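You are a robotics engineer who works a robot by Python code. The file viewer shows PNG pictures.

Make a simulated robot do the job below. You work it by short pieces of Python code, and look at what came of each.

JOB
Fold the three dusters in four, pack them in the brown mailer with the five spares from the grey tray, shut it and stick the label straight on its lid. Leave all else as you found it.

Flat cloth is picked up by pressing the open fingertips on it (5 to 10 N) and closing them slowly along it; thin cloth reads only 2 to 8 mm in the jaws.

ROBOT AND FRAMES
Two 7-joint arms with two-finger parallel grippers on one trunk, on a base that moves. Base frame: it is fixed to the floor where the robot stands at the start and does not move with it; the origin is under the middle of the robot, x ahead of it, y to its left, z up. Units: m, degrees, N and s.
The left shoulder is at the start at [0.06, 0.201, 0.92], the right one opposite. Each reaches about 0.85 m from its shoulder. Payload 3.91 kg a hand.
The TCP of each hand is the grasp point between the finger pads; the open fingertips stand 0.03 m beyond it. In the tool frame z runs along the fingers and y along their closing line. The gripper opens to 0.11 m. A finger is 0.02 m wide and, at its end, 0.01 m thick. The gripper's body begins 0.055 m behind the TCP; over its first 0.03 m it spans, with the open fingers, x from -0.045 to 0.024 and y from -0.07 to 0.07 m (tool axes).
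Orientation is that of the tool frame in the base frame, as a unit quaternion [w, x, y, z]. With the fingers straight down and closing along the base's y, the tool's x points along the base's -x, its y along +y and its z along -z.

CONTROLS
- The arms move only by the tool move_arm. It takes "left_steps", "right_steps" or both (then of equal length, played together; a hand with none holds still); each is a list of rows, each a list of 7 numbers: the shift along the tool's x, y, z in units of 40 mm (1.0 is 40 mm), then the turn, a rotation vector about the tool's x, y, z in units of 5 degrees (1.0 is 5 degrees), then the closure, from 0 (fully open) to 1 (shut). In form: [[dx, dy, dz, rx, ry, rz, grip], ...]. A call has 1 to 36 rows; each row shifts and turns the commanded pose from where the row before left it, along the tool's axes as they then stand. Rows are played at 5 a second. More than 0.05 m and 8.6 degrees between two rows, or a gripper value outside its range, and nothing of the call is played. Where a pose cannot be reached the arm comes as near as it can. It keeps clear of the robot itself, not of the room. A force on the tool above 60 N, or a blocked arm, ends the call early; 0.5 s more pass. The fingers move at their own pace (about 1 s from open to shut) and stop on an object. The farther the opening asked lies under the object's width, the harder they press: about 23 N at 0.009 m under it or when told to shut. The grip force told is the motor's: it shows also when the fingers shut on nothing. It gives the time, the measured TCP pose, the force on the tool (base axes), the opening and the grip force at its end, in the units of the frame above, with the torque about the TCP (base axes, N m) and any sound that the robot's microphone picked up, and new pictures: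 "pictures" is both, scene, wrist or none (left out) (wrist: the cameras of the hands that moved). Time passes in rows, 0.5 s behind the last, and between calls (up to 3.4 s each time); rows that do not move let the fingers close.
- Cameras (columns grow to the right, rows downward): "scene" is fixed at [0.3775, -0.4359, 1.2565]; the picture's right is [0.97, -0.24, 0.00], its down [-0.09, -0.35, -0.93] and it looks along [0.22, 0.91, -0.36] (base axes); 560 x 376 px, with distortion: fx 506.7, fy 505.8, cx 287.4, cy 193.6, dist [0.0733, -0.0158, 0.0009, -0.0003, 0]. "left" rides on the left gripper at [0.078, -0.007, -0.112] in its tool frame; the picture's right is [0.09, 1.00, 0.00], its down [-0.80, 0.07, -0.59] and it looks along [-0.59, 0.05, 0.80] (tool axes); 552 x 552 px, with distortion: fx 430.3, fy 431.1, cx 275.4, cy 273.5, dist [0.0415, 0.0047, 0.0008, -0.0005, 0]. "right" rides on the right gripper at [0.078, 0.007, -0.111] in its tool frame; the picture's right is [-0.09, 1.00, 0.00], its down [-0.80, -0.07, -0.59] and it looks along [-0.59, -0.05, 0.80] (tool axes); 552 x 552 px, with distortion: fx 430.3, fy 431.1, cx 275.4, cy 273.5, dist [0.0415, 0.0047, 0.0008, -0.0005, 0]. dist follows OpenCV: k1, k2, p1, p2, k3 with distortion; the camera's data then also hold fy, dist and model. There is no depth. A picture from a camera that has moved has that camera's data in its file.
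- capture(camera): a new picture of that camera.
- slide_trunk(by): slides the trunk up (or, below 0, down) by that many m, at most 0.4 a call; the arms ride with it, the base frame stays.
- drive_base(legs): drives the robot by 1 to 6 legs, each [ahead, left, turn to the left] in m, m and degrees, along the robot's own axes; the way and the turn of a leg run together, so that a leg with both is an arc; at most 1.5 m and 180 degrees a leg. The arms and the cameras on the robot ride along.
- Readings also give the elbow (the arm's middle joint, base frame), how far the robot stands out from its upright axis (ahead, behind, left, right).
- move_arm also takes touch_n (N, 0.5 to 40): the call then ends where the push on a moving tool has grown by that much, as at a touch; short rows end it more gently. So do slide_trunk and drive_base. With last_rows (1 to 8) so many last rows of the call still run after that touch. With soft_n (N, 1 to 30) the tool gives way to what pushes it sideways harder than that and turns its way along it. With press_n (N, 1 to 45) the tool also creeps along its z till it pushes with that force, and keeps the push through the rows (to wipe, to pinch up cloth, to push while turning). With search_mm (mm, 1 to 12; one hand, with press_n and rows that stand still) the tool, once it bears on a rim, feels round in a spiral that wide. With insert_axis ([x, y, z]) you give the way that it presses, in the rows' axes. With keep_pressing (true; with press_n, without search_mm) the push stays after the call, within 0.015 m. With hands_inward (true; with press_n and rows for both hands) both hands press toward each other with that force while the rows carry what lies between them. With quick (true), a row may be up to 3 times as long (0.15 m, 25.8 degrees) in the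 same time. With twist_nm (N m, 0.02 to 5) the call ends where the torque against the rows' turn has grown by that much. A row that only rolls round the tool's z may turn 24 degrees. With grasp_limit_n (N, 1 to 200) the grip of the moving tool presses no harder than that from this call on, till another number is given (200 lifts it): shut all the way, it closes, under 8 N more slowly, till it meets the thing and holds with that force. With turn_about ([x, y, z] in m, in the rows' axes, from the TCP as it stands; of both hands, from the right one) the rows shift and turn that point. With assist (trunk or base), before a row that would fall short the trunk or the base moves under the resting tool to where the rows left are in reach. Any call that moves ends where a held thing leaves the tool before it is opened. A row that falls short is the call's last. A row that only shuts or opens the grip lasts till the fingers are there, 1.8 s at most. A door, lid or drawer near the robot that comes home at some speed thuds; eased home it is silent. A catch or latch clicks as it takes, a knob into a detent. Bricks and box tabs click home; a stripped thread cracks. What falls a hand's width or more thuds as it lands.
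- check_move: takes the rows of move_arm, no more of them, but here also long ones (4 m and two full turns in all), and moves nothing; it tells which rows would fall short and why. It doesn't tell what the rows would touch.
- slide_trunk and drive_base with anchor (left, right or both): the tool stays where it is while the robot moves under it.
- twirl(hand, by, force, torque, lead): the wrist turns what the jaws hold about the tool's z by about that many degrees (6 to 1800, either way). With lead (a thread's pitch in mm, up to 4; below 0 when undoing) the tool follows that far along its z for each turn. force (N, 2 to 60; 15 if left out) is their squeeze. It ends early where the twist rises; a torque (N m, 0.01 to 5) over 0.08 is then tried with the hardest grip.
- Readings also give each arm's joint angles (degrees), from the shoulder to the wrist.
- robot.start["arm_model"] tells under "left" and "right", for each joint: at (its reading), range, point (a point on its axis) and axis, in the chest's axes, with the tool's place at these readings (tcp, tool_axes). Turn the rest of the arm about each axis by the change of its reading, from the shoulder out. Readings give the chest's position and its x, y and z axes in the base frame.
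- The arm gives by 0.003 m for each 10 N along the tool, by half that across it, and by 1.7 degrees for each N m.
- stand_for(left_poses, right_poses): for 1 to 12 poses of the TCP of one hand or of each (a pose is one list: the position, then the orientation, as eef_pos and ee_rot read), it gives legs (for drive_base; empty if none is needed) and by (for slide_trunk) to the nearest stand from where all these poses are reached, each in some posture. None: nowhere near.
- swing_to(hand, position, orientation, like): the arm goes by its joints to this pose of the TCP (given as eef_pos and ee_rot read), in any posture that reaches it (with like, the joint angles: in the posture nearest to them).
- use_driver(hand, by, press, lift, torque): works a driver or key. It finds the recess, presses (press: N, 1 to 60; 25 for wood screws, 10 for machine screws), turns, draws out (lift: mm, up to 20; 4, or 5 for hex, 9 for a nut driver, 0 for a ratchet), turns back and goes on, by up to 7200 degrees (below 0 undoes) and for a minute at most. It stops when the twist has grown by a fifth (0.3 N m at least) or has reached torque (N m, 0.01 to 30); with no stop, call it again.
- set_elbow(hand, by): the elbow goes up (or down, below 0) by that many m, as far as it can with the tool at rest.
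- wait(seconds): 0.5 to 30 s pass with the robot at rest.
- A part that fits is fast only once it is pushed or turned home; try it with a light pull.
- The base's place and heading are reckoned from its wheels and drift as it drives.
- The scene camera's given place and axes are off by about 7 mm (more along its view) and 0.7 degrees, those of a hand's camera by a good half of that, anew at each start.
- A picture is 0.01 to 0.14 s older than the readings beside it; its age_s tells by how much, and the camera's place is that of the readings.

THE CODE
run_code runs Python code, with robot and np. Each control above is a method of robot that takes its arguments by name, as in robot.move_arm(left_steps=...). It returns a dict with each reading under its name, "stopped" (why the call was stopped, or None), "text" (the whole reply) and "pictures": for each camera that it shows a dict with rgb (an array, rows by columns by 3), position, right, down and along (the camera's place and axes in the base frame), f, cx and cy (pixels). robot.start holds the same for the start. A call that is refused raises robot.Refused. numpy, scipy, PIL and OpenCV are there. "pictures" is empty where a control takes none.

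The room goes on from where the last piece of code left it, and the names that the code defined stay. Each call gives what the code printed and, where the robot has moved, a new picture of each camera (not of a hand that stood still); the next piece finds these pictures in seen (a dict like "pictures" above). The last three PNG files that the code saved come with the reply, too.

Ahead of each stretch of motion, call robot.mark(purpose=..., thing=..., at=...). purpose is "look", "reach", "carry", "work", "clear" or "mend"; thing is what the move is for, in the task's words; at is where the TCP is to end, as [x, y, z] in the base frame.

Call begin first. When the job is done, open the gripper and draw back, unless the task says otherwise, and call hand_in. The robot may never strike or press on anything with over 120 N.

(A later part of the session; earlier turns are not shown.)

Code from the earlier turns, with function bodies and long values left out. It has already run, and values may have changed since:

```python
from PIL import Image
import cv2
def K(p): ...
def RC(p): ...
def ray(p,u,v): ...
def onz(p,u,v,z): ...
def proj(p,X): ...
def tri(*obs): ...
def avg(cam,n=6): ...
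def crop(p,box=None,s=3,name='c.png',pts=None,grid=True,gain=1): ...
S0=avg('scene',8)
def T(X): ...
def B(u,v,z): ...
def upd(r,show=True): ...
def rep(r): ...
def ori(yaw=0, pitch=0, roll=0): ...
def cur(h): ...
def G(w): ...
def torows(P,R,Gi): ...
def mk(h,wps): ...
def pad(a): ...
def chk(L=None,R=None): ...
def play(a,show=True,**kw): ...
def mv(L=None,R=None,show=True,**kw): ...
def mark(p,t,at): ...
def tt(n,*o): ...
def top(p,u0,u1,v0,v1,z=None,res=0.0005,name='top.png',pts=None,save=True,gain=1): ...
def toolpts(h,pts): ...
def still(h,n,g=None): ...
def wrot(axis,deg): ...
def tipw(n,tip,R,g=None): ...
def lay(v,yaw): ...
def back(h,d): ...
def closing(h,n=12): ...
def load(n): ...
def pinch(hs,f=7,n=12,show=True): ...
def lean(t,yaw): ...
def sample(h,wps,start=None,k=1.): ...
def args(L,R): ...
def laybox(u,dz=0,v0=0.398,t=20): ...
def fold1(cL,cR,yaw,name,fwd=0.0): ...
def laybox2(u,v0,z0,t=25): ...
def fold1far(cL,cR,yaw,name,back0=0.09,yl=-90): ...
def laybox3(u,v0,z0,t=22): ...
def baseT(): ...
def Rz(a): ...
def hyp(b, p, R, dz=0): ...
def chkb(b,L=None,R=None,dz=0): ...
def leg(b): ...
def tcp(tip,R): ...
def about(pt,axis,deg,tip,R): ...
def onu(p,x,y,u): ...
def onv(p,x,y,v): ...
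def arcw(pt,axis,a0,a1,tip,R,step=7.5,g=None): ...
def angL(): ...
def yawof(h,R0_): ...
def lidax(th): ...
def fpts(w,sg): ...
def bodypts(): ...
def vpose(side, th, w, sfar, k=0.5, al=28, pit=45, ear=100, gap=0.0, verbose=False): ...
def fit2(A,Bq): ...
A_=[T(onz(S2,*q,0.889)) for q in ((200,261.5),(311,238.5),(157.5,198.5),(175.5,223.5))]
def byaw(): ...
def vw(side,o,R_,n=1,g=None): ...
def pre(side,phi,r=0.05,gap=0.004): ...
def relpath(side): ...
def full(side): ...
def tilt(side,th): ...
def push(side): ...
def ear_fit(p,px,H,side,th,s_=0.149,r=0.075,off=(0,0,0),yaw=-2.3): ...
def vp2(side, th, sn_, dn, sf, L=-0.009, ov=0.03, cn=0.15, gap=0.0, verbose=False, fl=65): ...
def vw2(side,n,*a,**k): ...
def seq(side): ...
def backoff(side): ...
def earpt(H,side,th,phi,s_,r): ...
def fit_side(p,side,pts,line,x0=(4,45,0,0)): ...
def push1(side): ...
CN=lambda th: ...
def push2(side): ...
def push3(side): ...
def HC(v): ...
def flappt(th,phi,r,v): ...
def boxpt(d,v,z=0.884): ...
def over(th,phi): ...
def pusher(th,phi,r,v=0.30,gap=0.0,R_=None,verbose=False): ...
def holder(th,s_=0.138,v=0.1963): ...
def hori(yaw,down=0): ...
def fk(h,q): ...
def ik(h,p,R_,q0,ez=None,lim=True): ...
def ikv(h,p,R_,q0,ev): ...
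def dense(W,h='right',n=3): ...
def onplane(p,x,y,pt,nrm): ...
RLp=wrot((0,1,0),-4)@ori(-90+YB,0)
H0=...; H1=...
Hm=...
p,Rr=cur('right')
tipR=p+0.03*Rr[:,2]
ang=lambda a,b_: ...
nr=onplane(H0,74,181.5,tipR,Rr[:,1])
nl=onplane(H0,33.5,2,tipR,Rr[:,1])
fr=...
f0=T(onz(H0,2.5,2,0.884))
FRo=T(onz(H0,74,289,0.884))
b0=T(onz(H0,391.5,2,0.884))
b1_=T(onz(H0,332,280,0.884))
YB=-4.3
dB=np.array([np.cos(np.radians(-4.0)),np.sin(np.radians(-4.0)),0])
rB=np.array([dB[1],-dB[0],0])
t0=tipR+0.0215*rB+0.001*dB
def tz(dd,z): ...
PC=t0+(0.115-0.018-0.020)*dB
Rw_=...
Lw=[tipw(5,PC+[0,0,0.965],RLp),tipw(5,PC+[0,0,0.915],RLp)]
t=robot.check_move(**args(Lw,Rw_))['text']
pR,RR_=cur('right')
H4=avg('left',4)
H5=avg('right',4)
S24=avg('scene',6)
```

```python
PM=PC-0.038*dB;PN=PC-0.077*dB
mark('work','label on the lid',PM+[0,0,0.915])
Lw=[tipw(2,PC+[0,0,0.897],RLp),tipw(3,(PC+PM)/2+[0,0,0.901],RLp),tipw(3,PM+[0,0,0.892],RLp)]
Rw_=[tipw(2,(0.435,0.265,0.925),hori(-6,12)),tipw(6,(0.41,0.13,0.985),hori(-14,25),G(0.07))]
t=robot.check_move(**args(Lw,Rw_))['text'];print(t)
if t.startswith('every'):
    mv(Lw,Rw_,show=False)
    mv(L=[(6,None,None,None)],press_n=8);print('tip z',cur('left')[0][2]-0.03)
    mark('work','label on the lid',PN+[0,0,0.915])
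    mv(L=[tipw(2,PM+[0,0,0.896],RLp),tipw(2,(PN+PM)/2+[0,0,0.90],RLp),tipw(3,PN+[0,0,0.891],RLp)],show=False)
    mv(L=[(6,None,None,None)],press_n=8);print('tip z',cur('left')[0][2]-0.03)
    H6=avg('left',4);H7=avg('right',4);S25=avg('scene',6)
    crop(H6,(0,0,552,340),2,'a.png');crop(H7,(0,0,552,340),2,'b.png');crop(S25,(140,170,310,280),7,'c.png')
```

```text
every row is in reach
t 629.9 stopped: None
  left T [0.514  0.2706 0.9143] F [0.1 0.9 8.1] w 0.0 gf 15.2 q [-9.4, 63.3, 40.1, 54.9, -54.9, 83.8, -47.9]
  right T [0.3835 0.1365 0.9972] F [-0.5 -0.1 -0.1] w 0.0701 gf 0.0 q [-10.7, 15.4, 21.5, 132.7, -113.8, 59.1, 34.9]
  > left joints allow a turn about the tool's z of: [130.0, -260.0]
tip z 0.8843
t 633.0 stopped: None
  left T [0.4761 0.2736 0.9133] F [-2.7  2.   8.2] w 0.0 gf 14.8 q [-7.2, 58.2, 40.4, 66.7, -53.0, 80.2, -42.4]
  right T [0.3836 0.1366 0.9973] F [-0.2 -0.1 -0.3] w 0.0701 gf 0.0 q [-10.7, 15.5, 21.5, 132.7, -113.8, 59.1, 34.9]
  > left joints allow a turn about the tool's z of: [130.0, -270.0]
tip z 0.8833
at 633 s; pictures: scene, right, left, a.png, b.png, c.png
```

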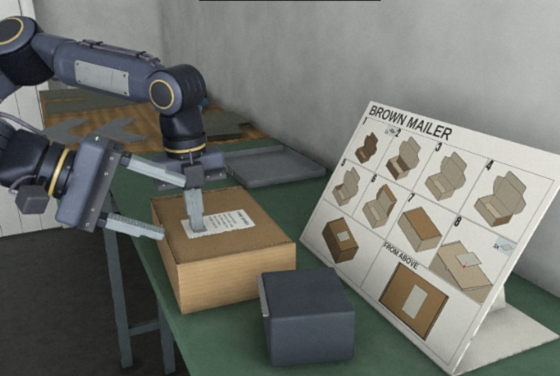

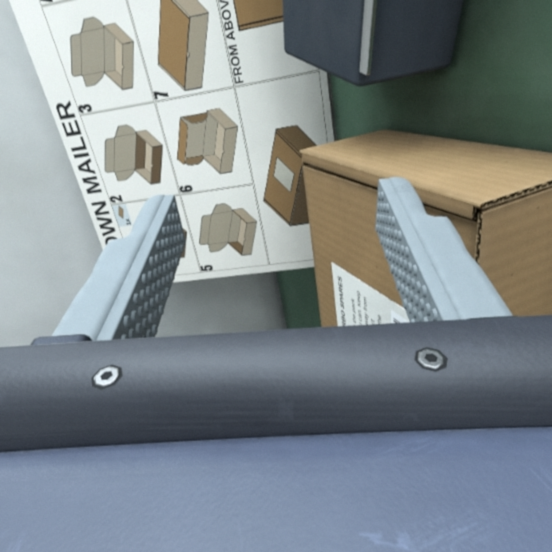

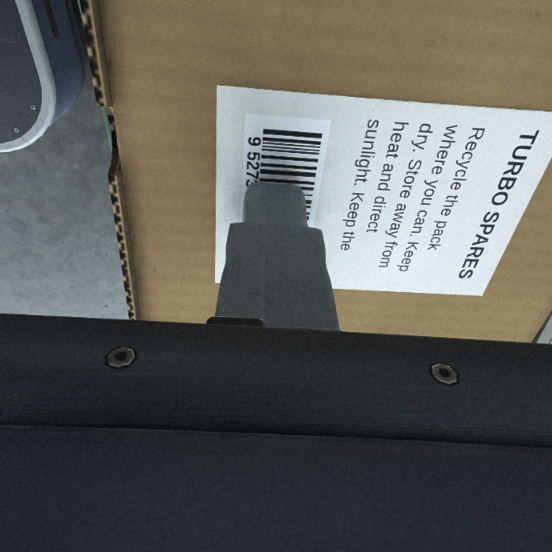

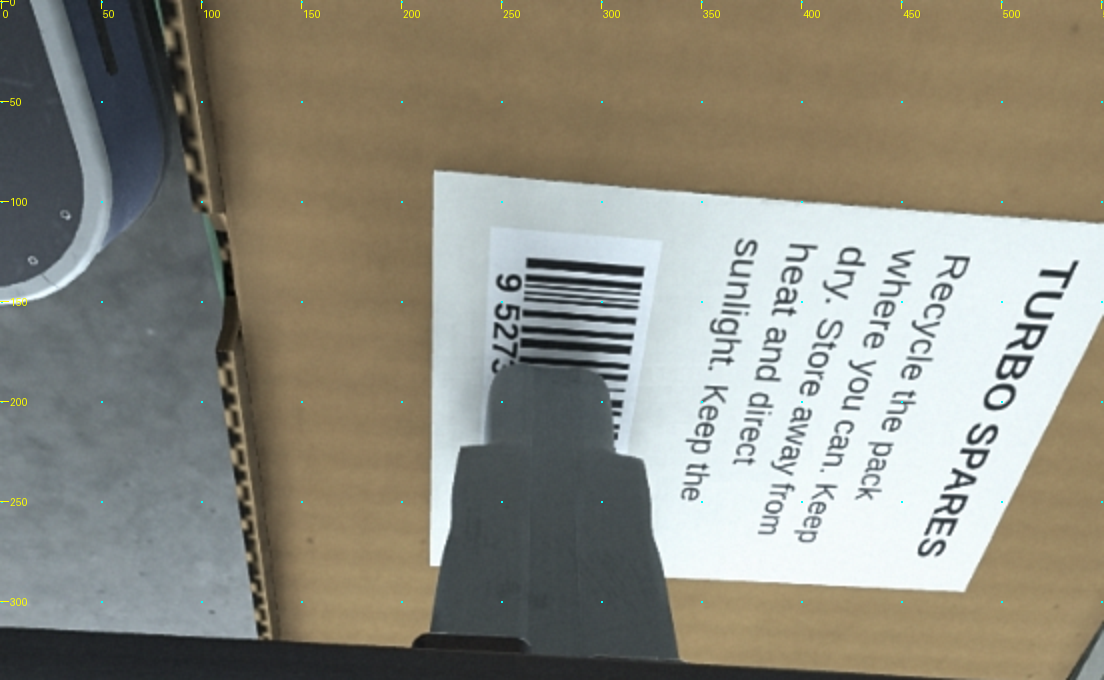

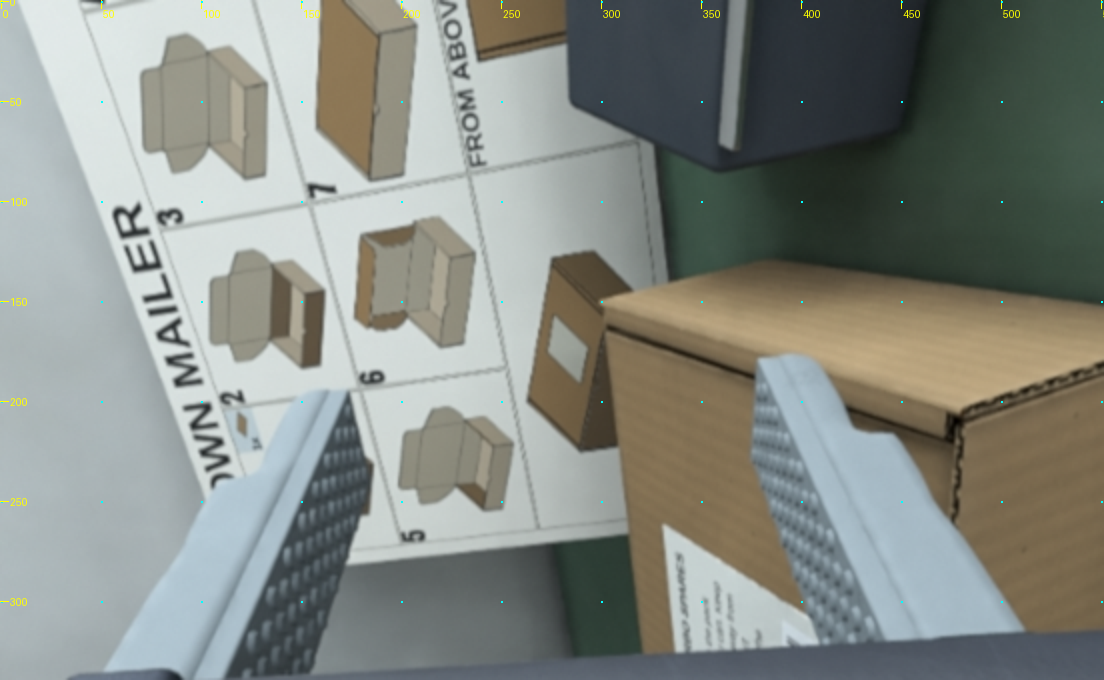

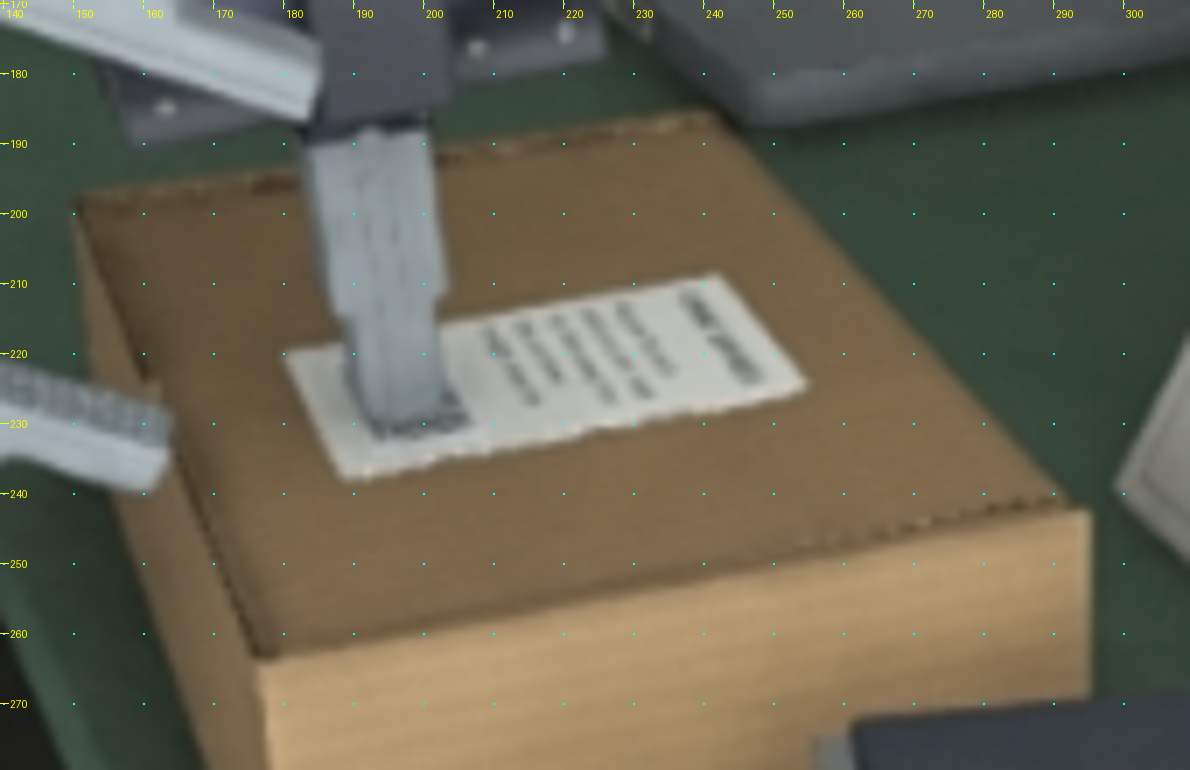

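```python
mark('clear','mailer',(0.49,0.29,1.08))
Lw=[tipw(2,PN+[0,0,0.905],RLp,G(0.004)),tipw(7,(0.492,0.29,1.05),RLp,G(0.085))]
t=robot.check_move(**args(Lw,None))['text'];print(t)
mv(L=Lw)
J0=avg('left',8);J1=avg('right',4);S26=avg('scene',8)
top(J0,0.39,0.65,0.11,0.38,z=0.8845,res=0.00027,name='a.png');crop(J0,(0,0,552,340),2.2,'b.png');crop(S26,None,2.4,'c.png',grid=False)
```

```text
every row is in reach
t 635.4 stopped: None
  left T [0.4893 0.2887 1.0761] F [ 0.   0.6 -0.4] w 0.0846 gf 0.1 q [-17.3, 53.4, 39.9, 40.9, -49.2, 102.8, -54.8]
  right T [0.3837 0.1365 0.9974] F [-0.2  0.  -0.4] w 0.0701 gf 0.0 q [-10.7, 15.3, 21.6, 132.8, -113.7, 59.1, 34.9]
  > left joints allow a turn about the tool's z of: [120.0, -240.0]
at 635 s; pictures: scene, left, a.png, b.png, c.png
```

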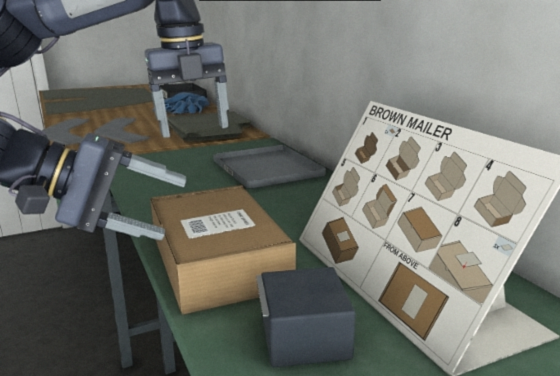

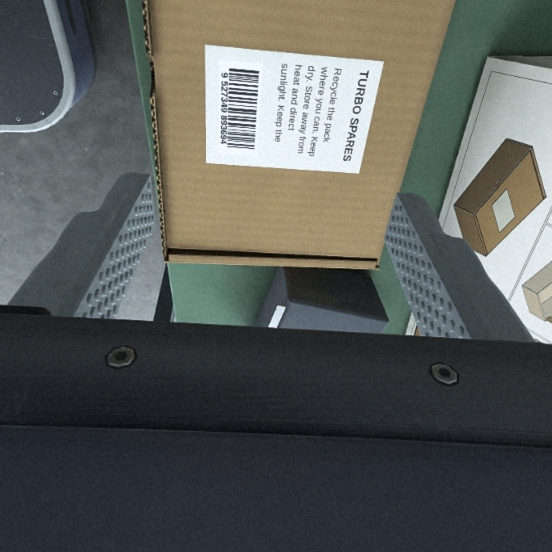

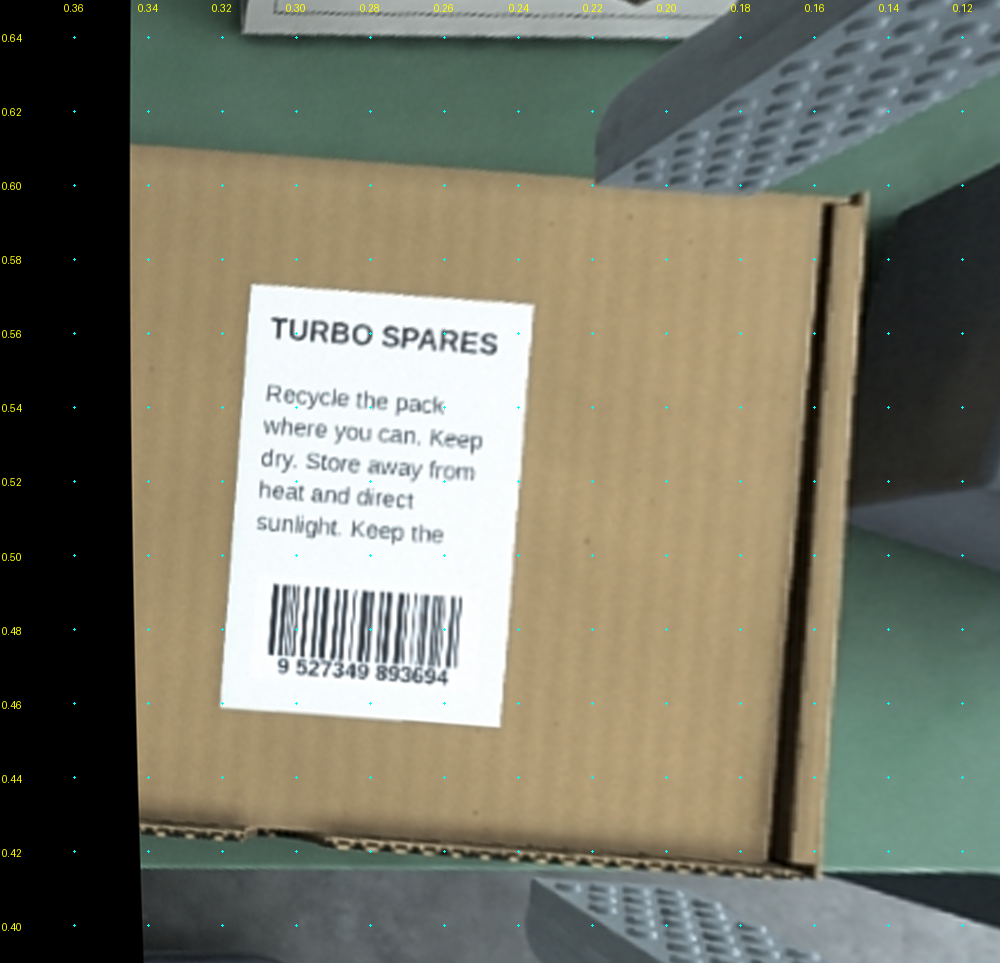

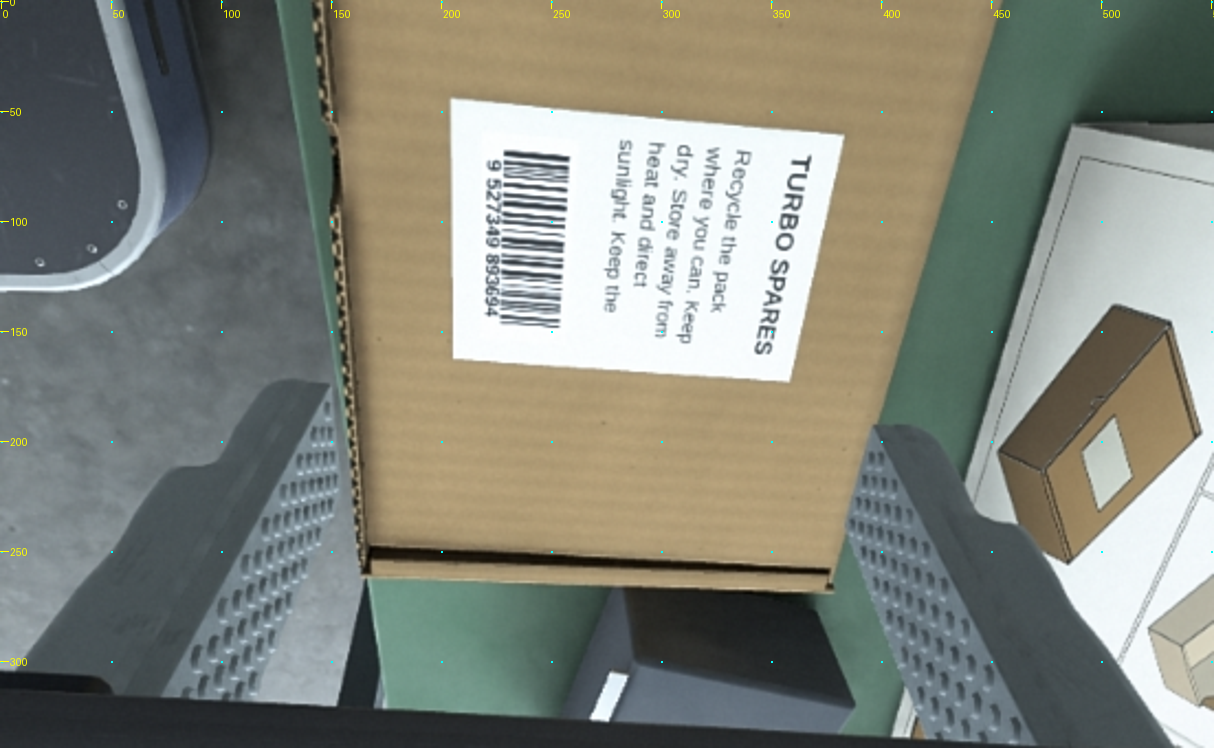

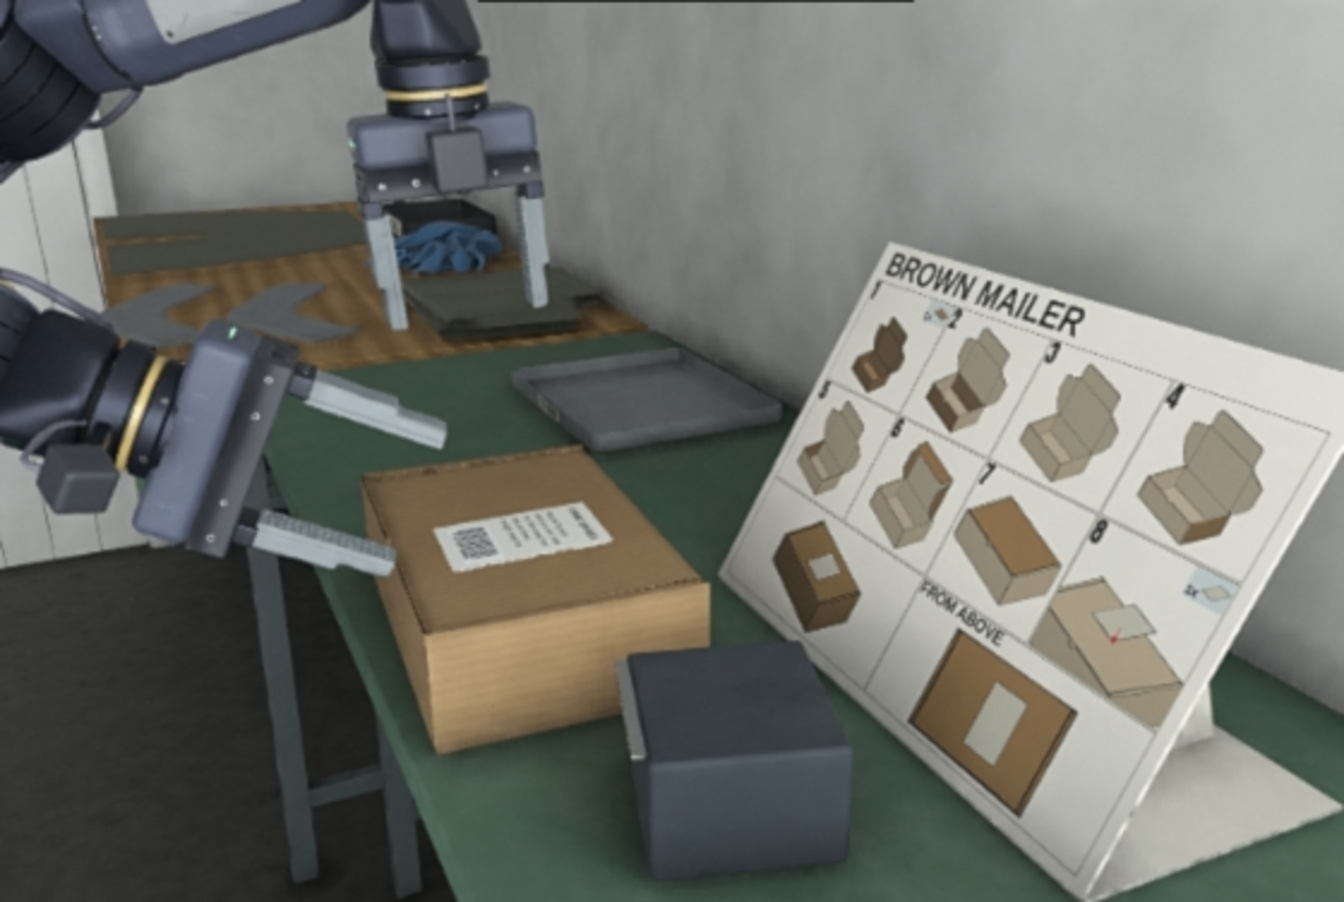

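```python
upd(robot.wait(seconds=6),show=False)
J2=avg('left',8);S27=avg('scene',8)
print('change in the left picture',np.abs(J2['rgb'].astype(float)-J0['rgb']).mean())
P_=lambda q:T(onz(J2,*q,0.8845))
lab=[P_(q) for q in ((204.5,44.5),(205.5,162.5),(358.7,173),(383.3,61))]
FRo=P_((163.7,262));f0=P_((142,2));BRo=P_((378,268.7));b0=P_((455,2))
print('label yaw',ang(lab[0],lab[1]),ang(lab[3],lab[2]),'box yaw',ang(f0,FRo),ang(b0,BRo))
print('margins front',(lab[1]-FRo)@dB,'back',(BRo-lab[2])@dB,'right',(FRo-lab[1])@rB)
now=[T(onz(S27,*q,0.889)) for q in ((177.3,264),(295.3,242.3),(150,198))]
th,M,t_,res=fit2(A_[:3],now);c0=np.array([0.544,0.292]);print('box moved',M@c0+t_-c0,'turned',th)
Image.fromarray(np.vstack([S0['rgb'],S27['rgb']])).resize((840,1128)).save('a.png')
crop(S27,(140,170,310,320),6,'b.png',grid=False,gain=1.2)
```

```text
change in the left picture 3.5808500490093116
label yaw -4.067505997326829 -3.9707339929810783 box yaw -3.907951552446489 -3.9362577456821652
margins front 0.035050079196853746 back 0.03604014556766971 right 0.08924340259995378
box moved [-0.0219  0.0032] turned -3.414657916451805
at 641 s; pictures: scene, a.png, b.png
```

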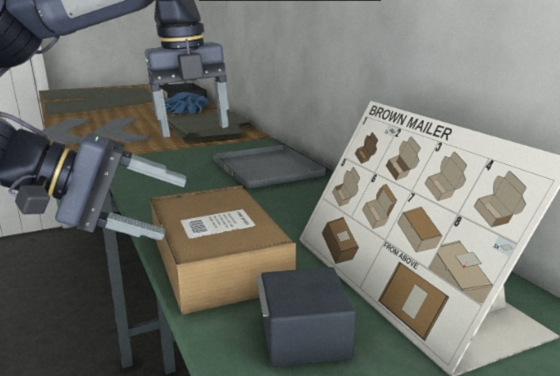

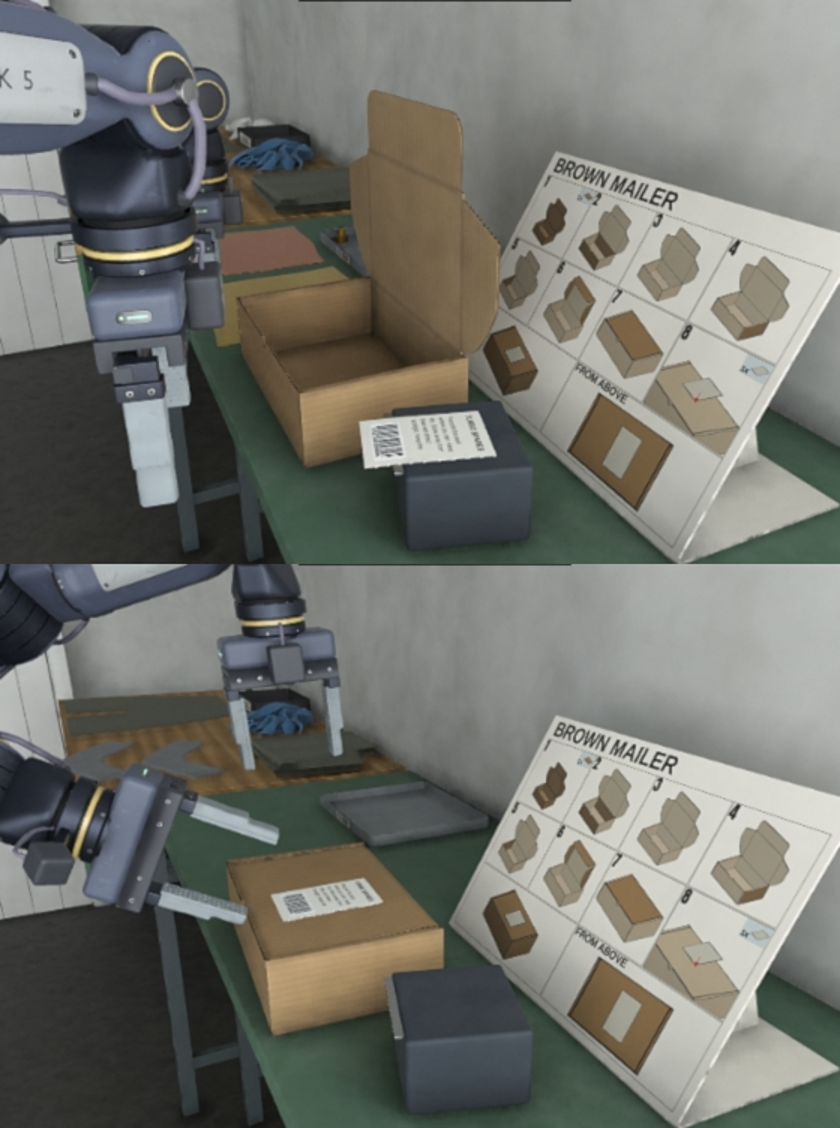

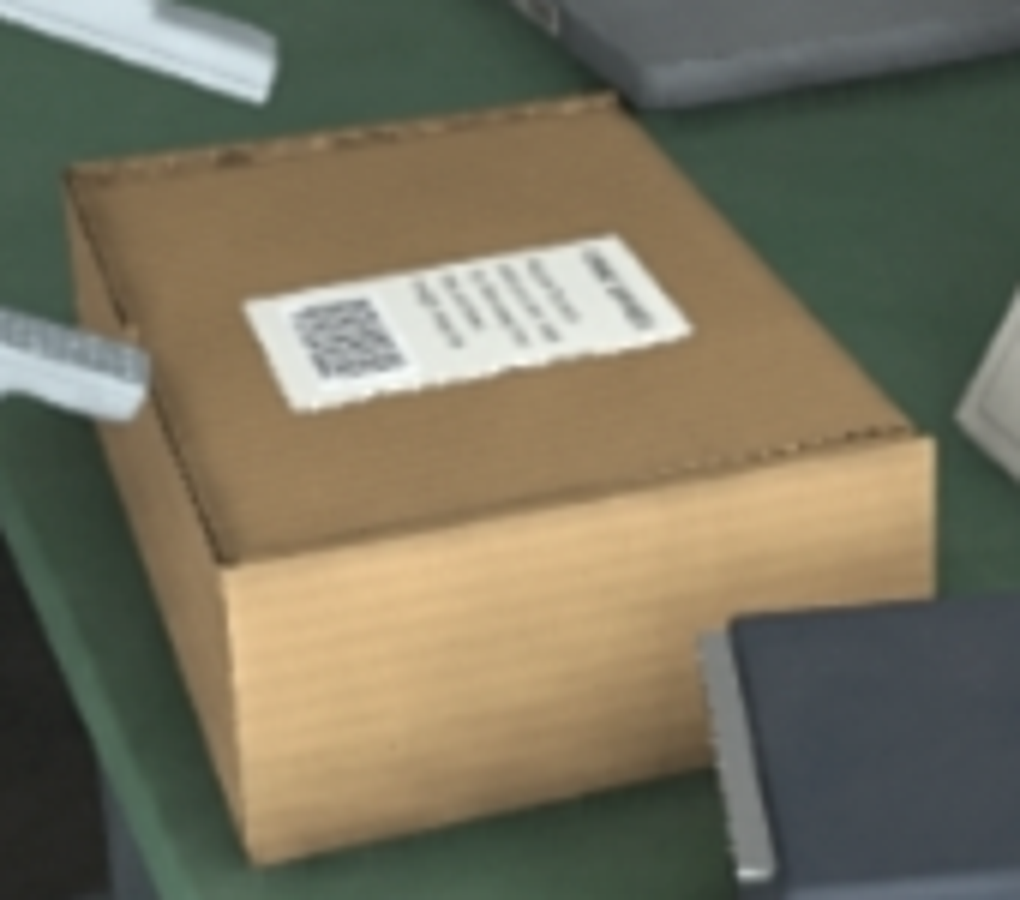

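```python
Rw_=[tipw(6,(0.385,0.09,1.06),hori(-16,40),G(0.085))]
mark('clear','mailer',Rw_[-1][1])
t=robot.check_move(**args(None,Rw_))['text'];print(t)
if t.startswith('every'): mv(R=Rw_)
```

```text
every row is in reach
t 643.0 stopped: None
  left T [0.4896 0.2887 1.0763] F [ 0.4  0.4 -0.1] w 0.0846 gf 0.0 q [-17.4, 53.5, 39.9, 40.6, -49.3, 102.9, -54.9]
  right T [0.363  0.0953 1.0793] F [-0.1  0.  -0.3] w 0.0851 gf 0.0 q [-8.2, -3.0, 20.9, 118.9, -67.4, 50.7, -13.6]
  > right joints allow a turn about the tool's z of: [180.0, -150.0]
at 643 s; pictures: scene, right
```

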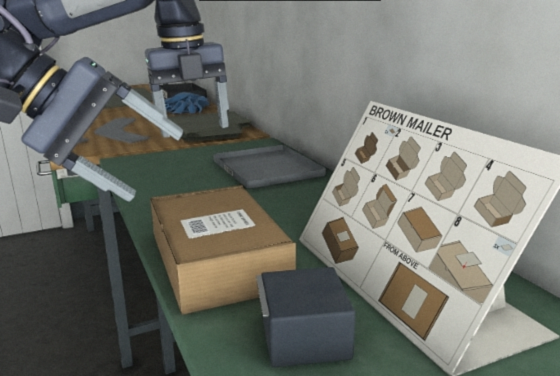

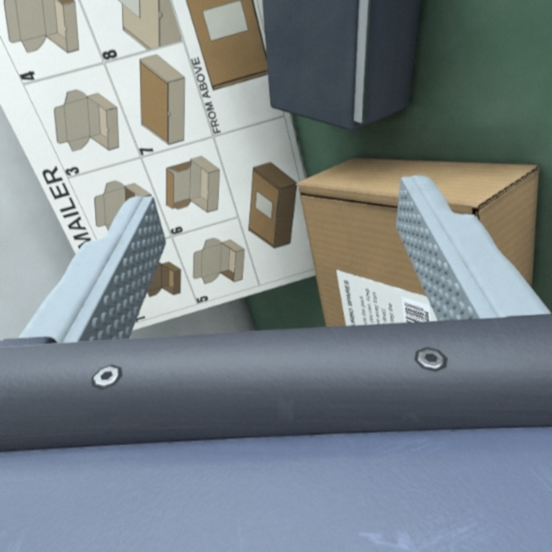

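Request:
hand_in()

```text
Handed in.
```

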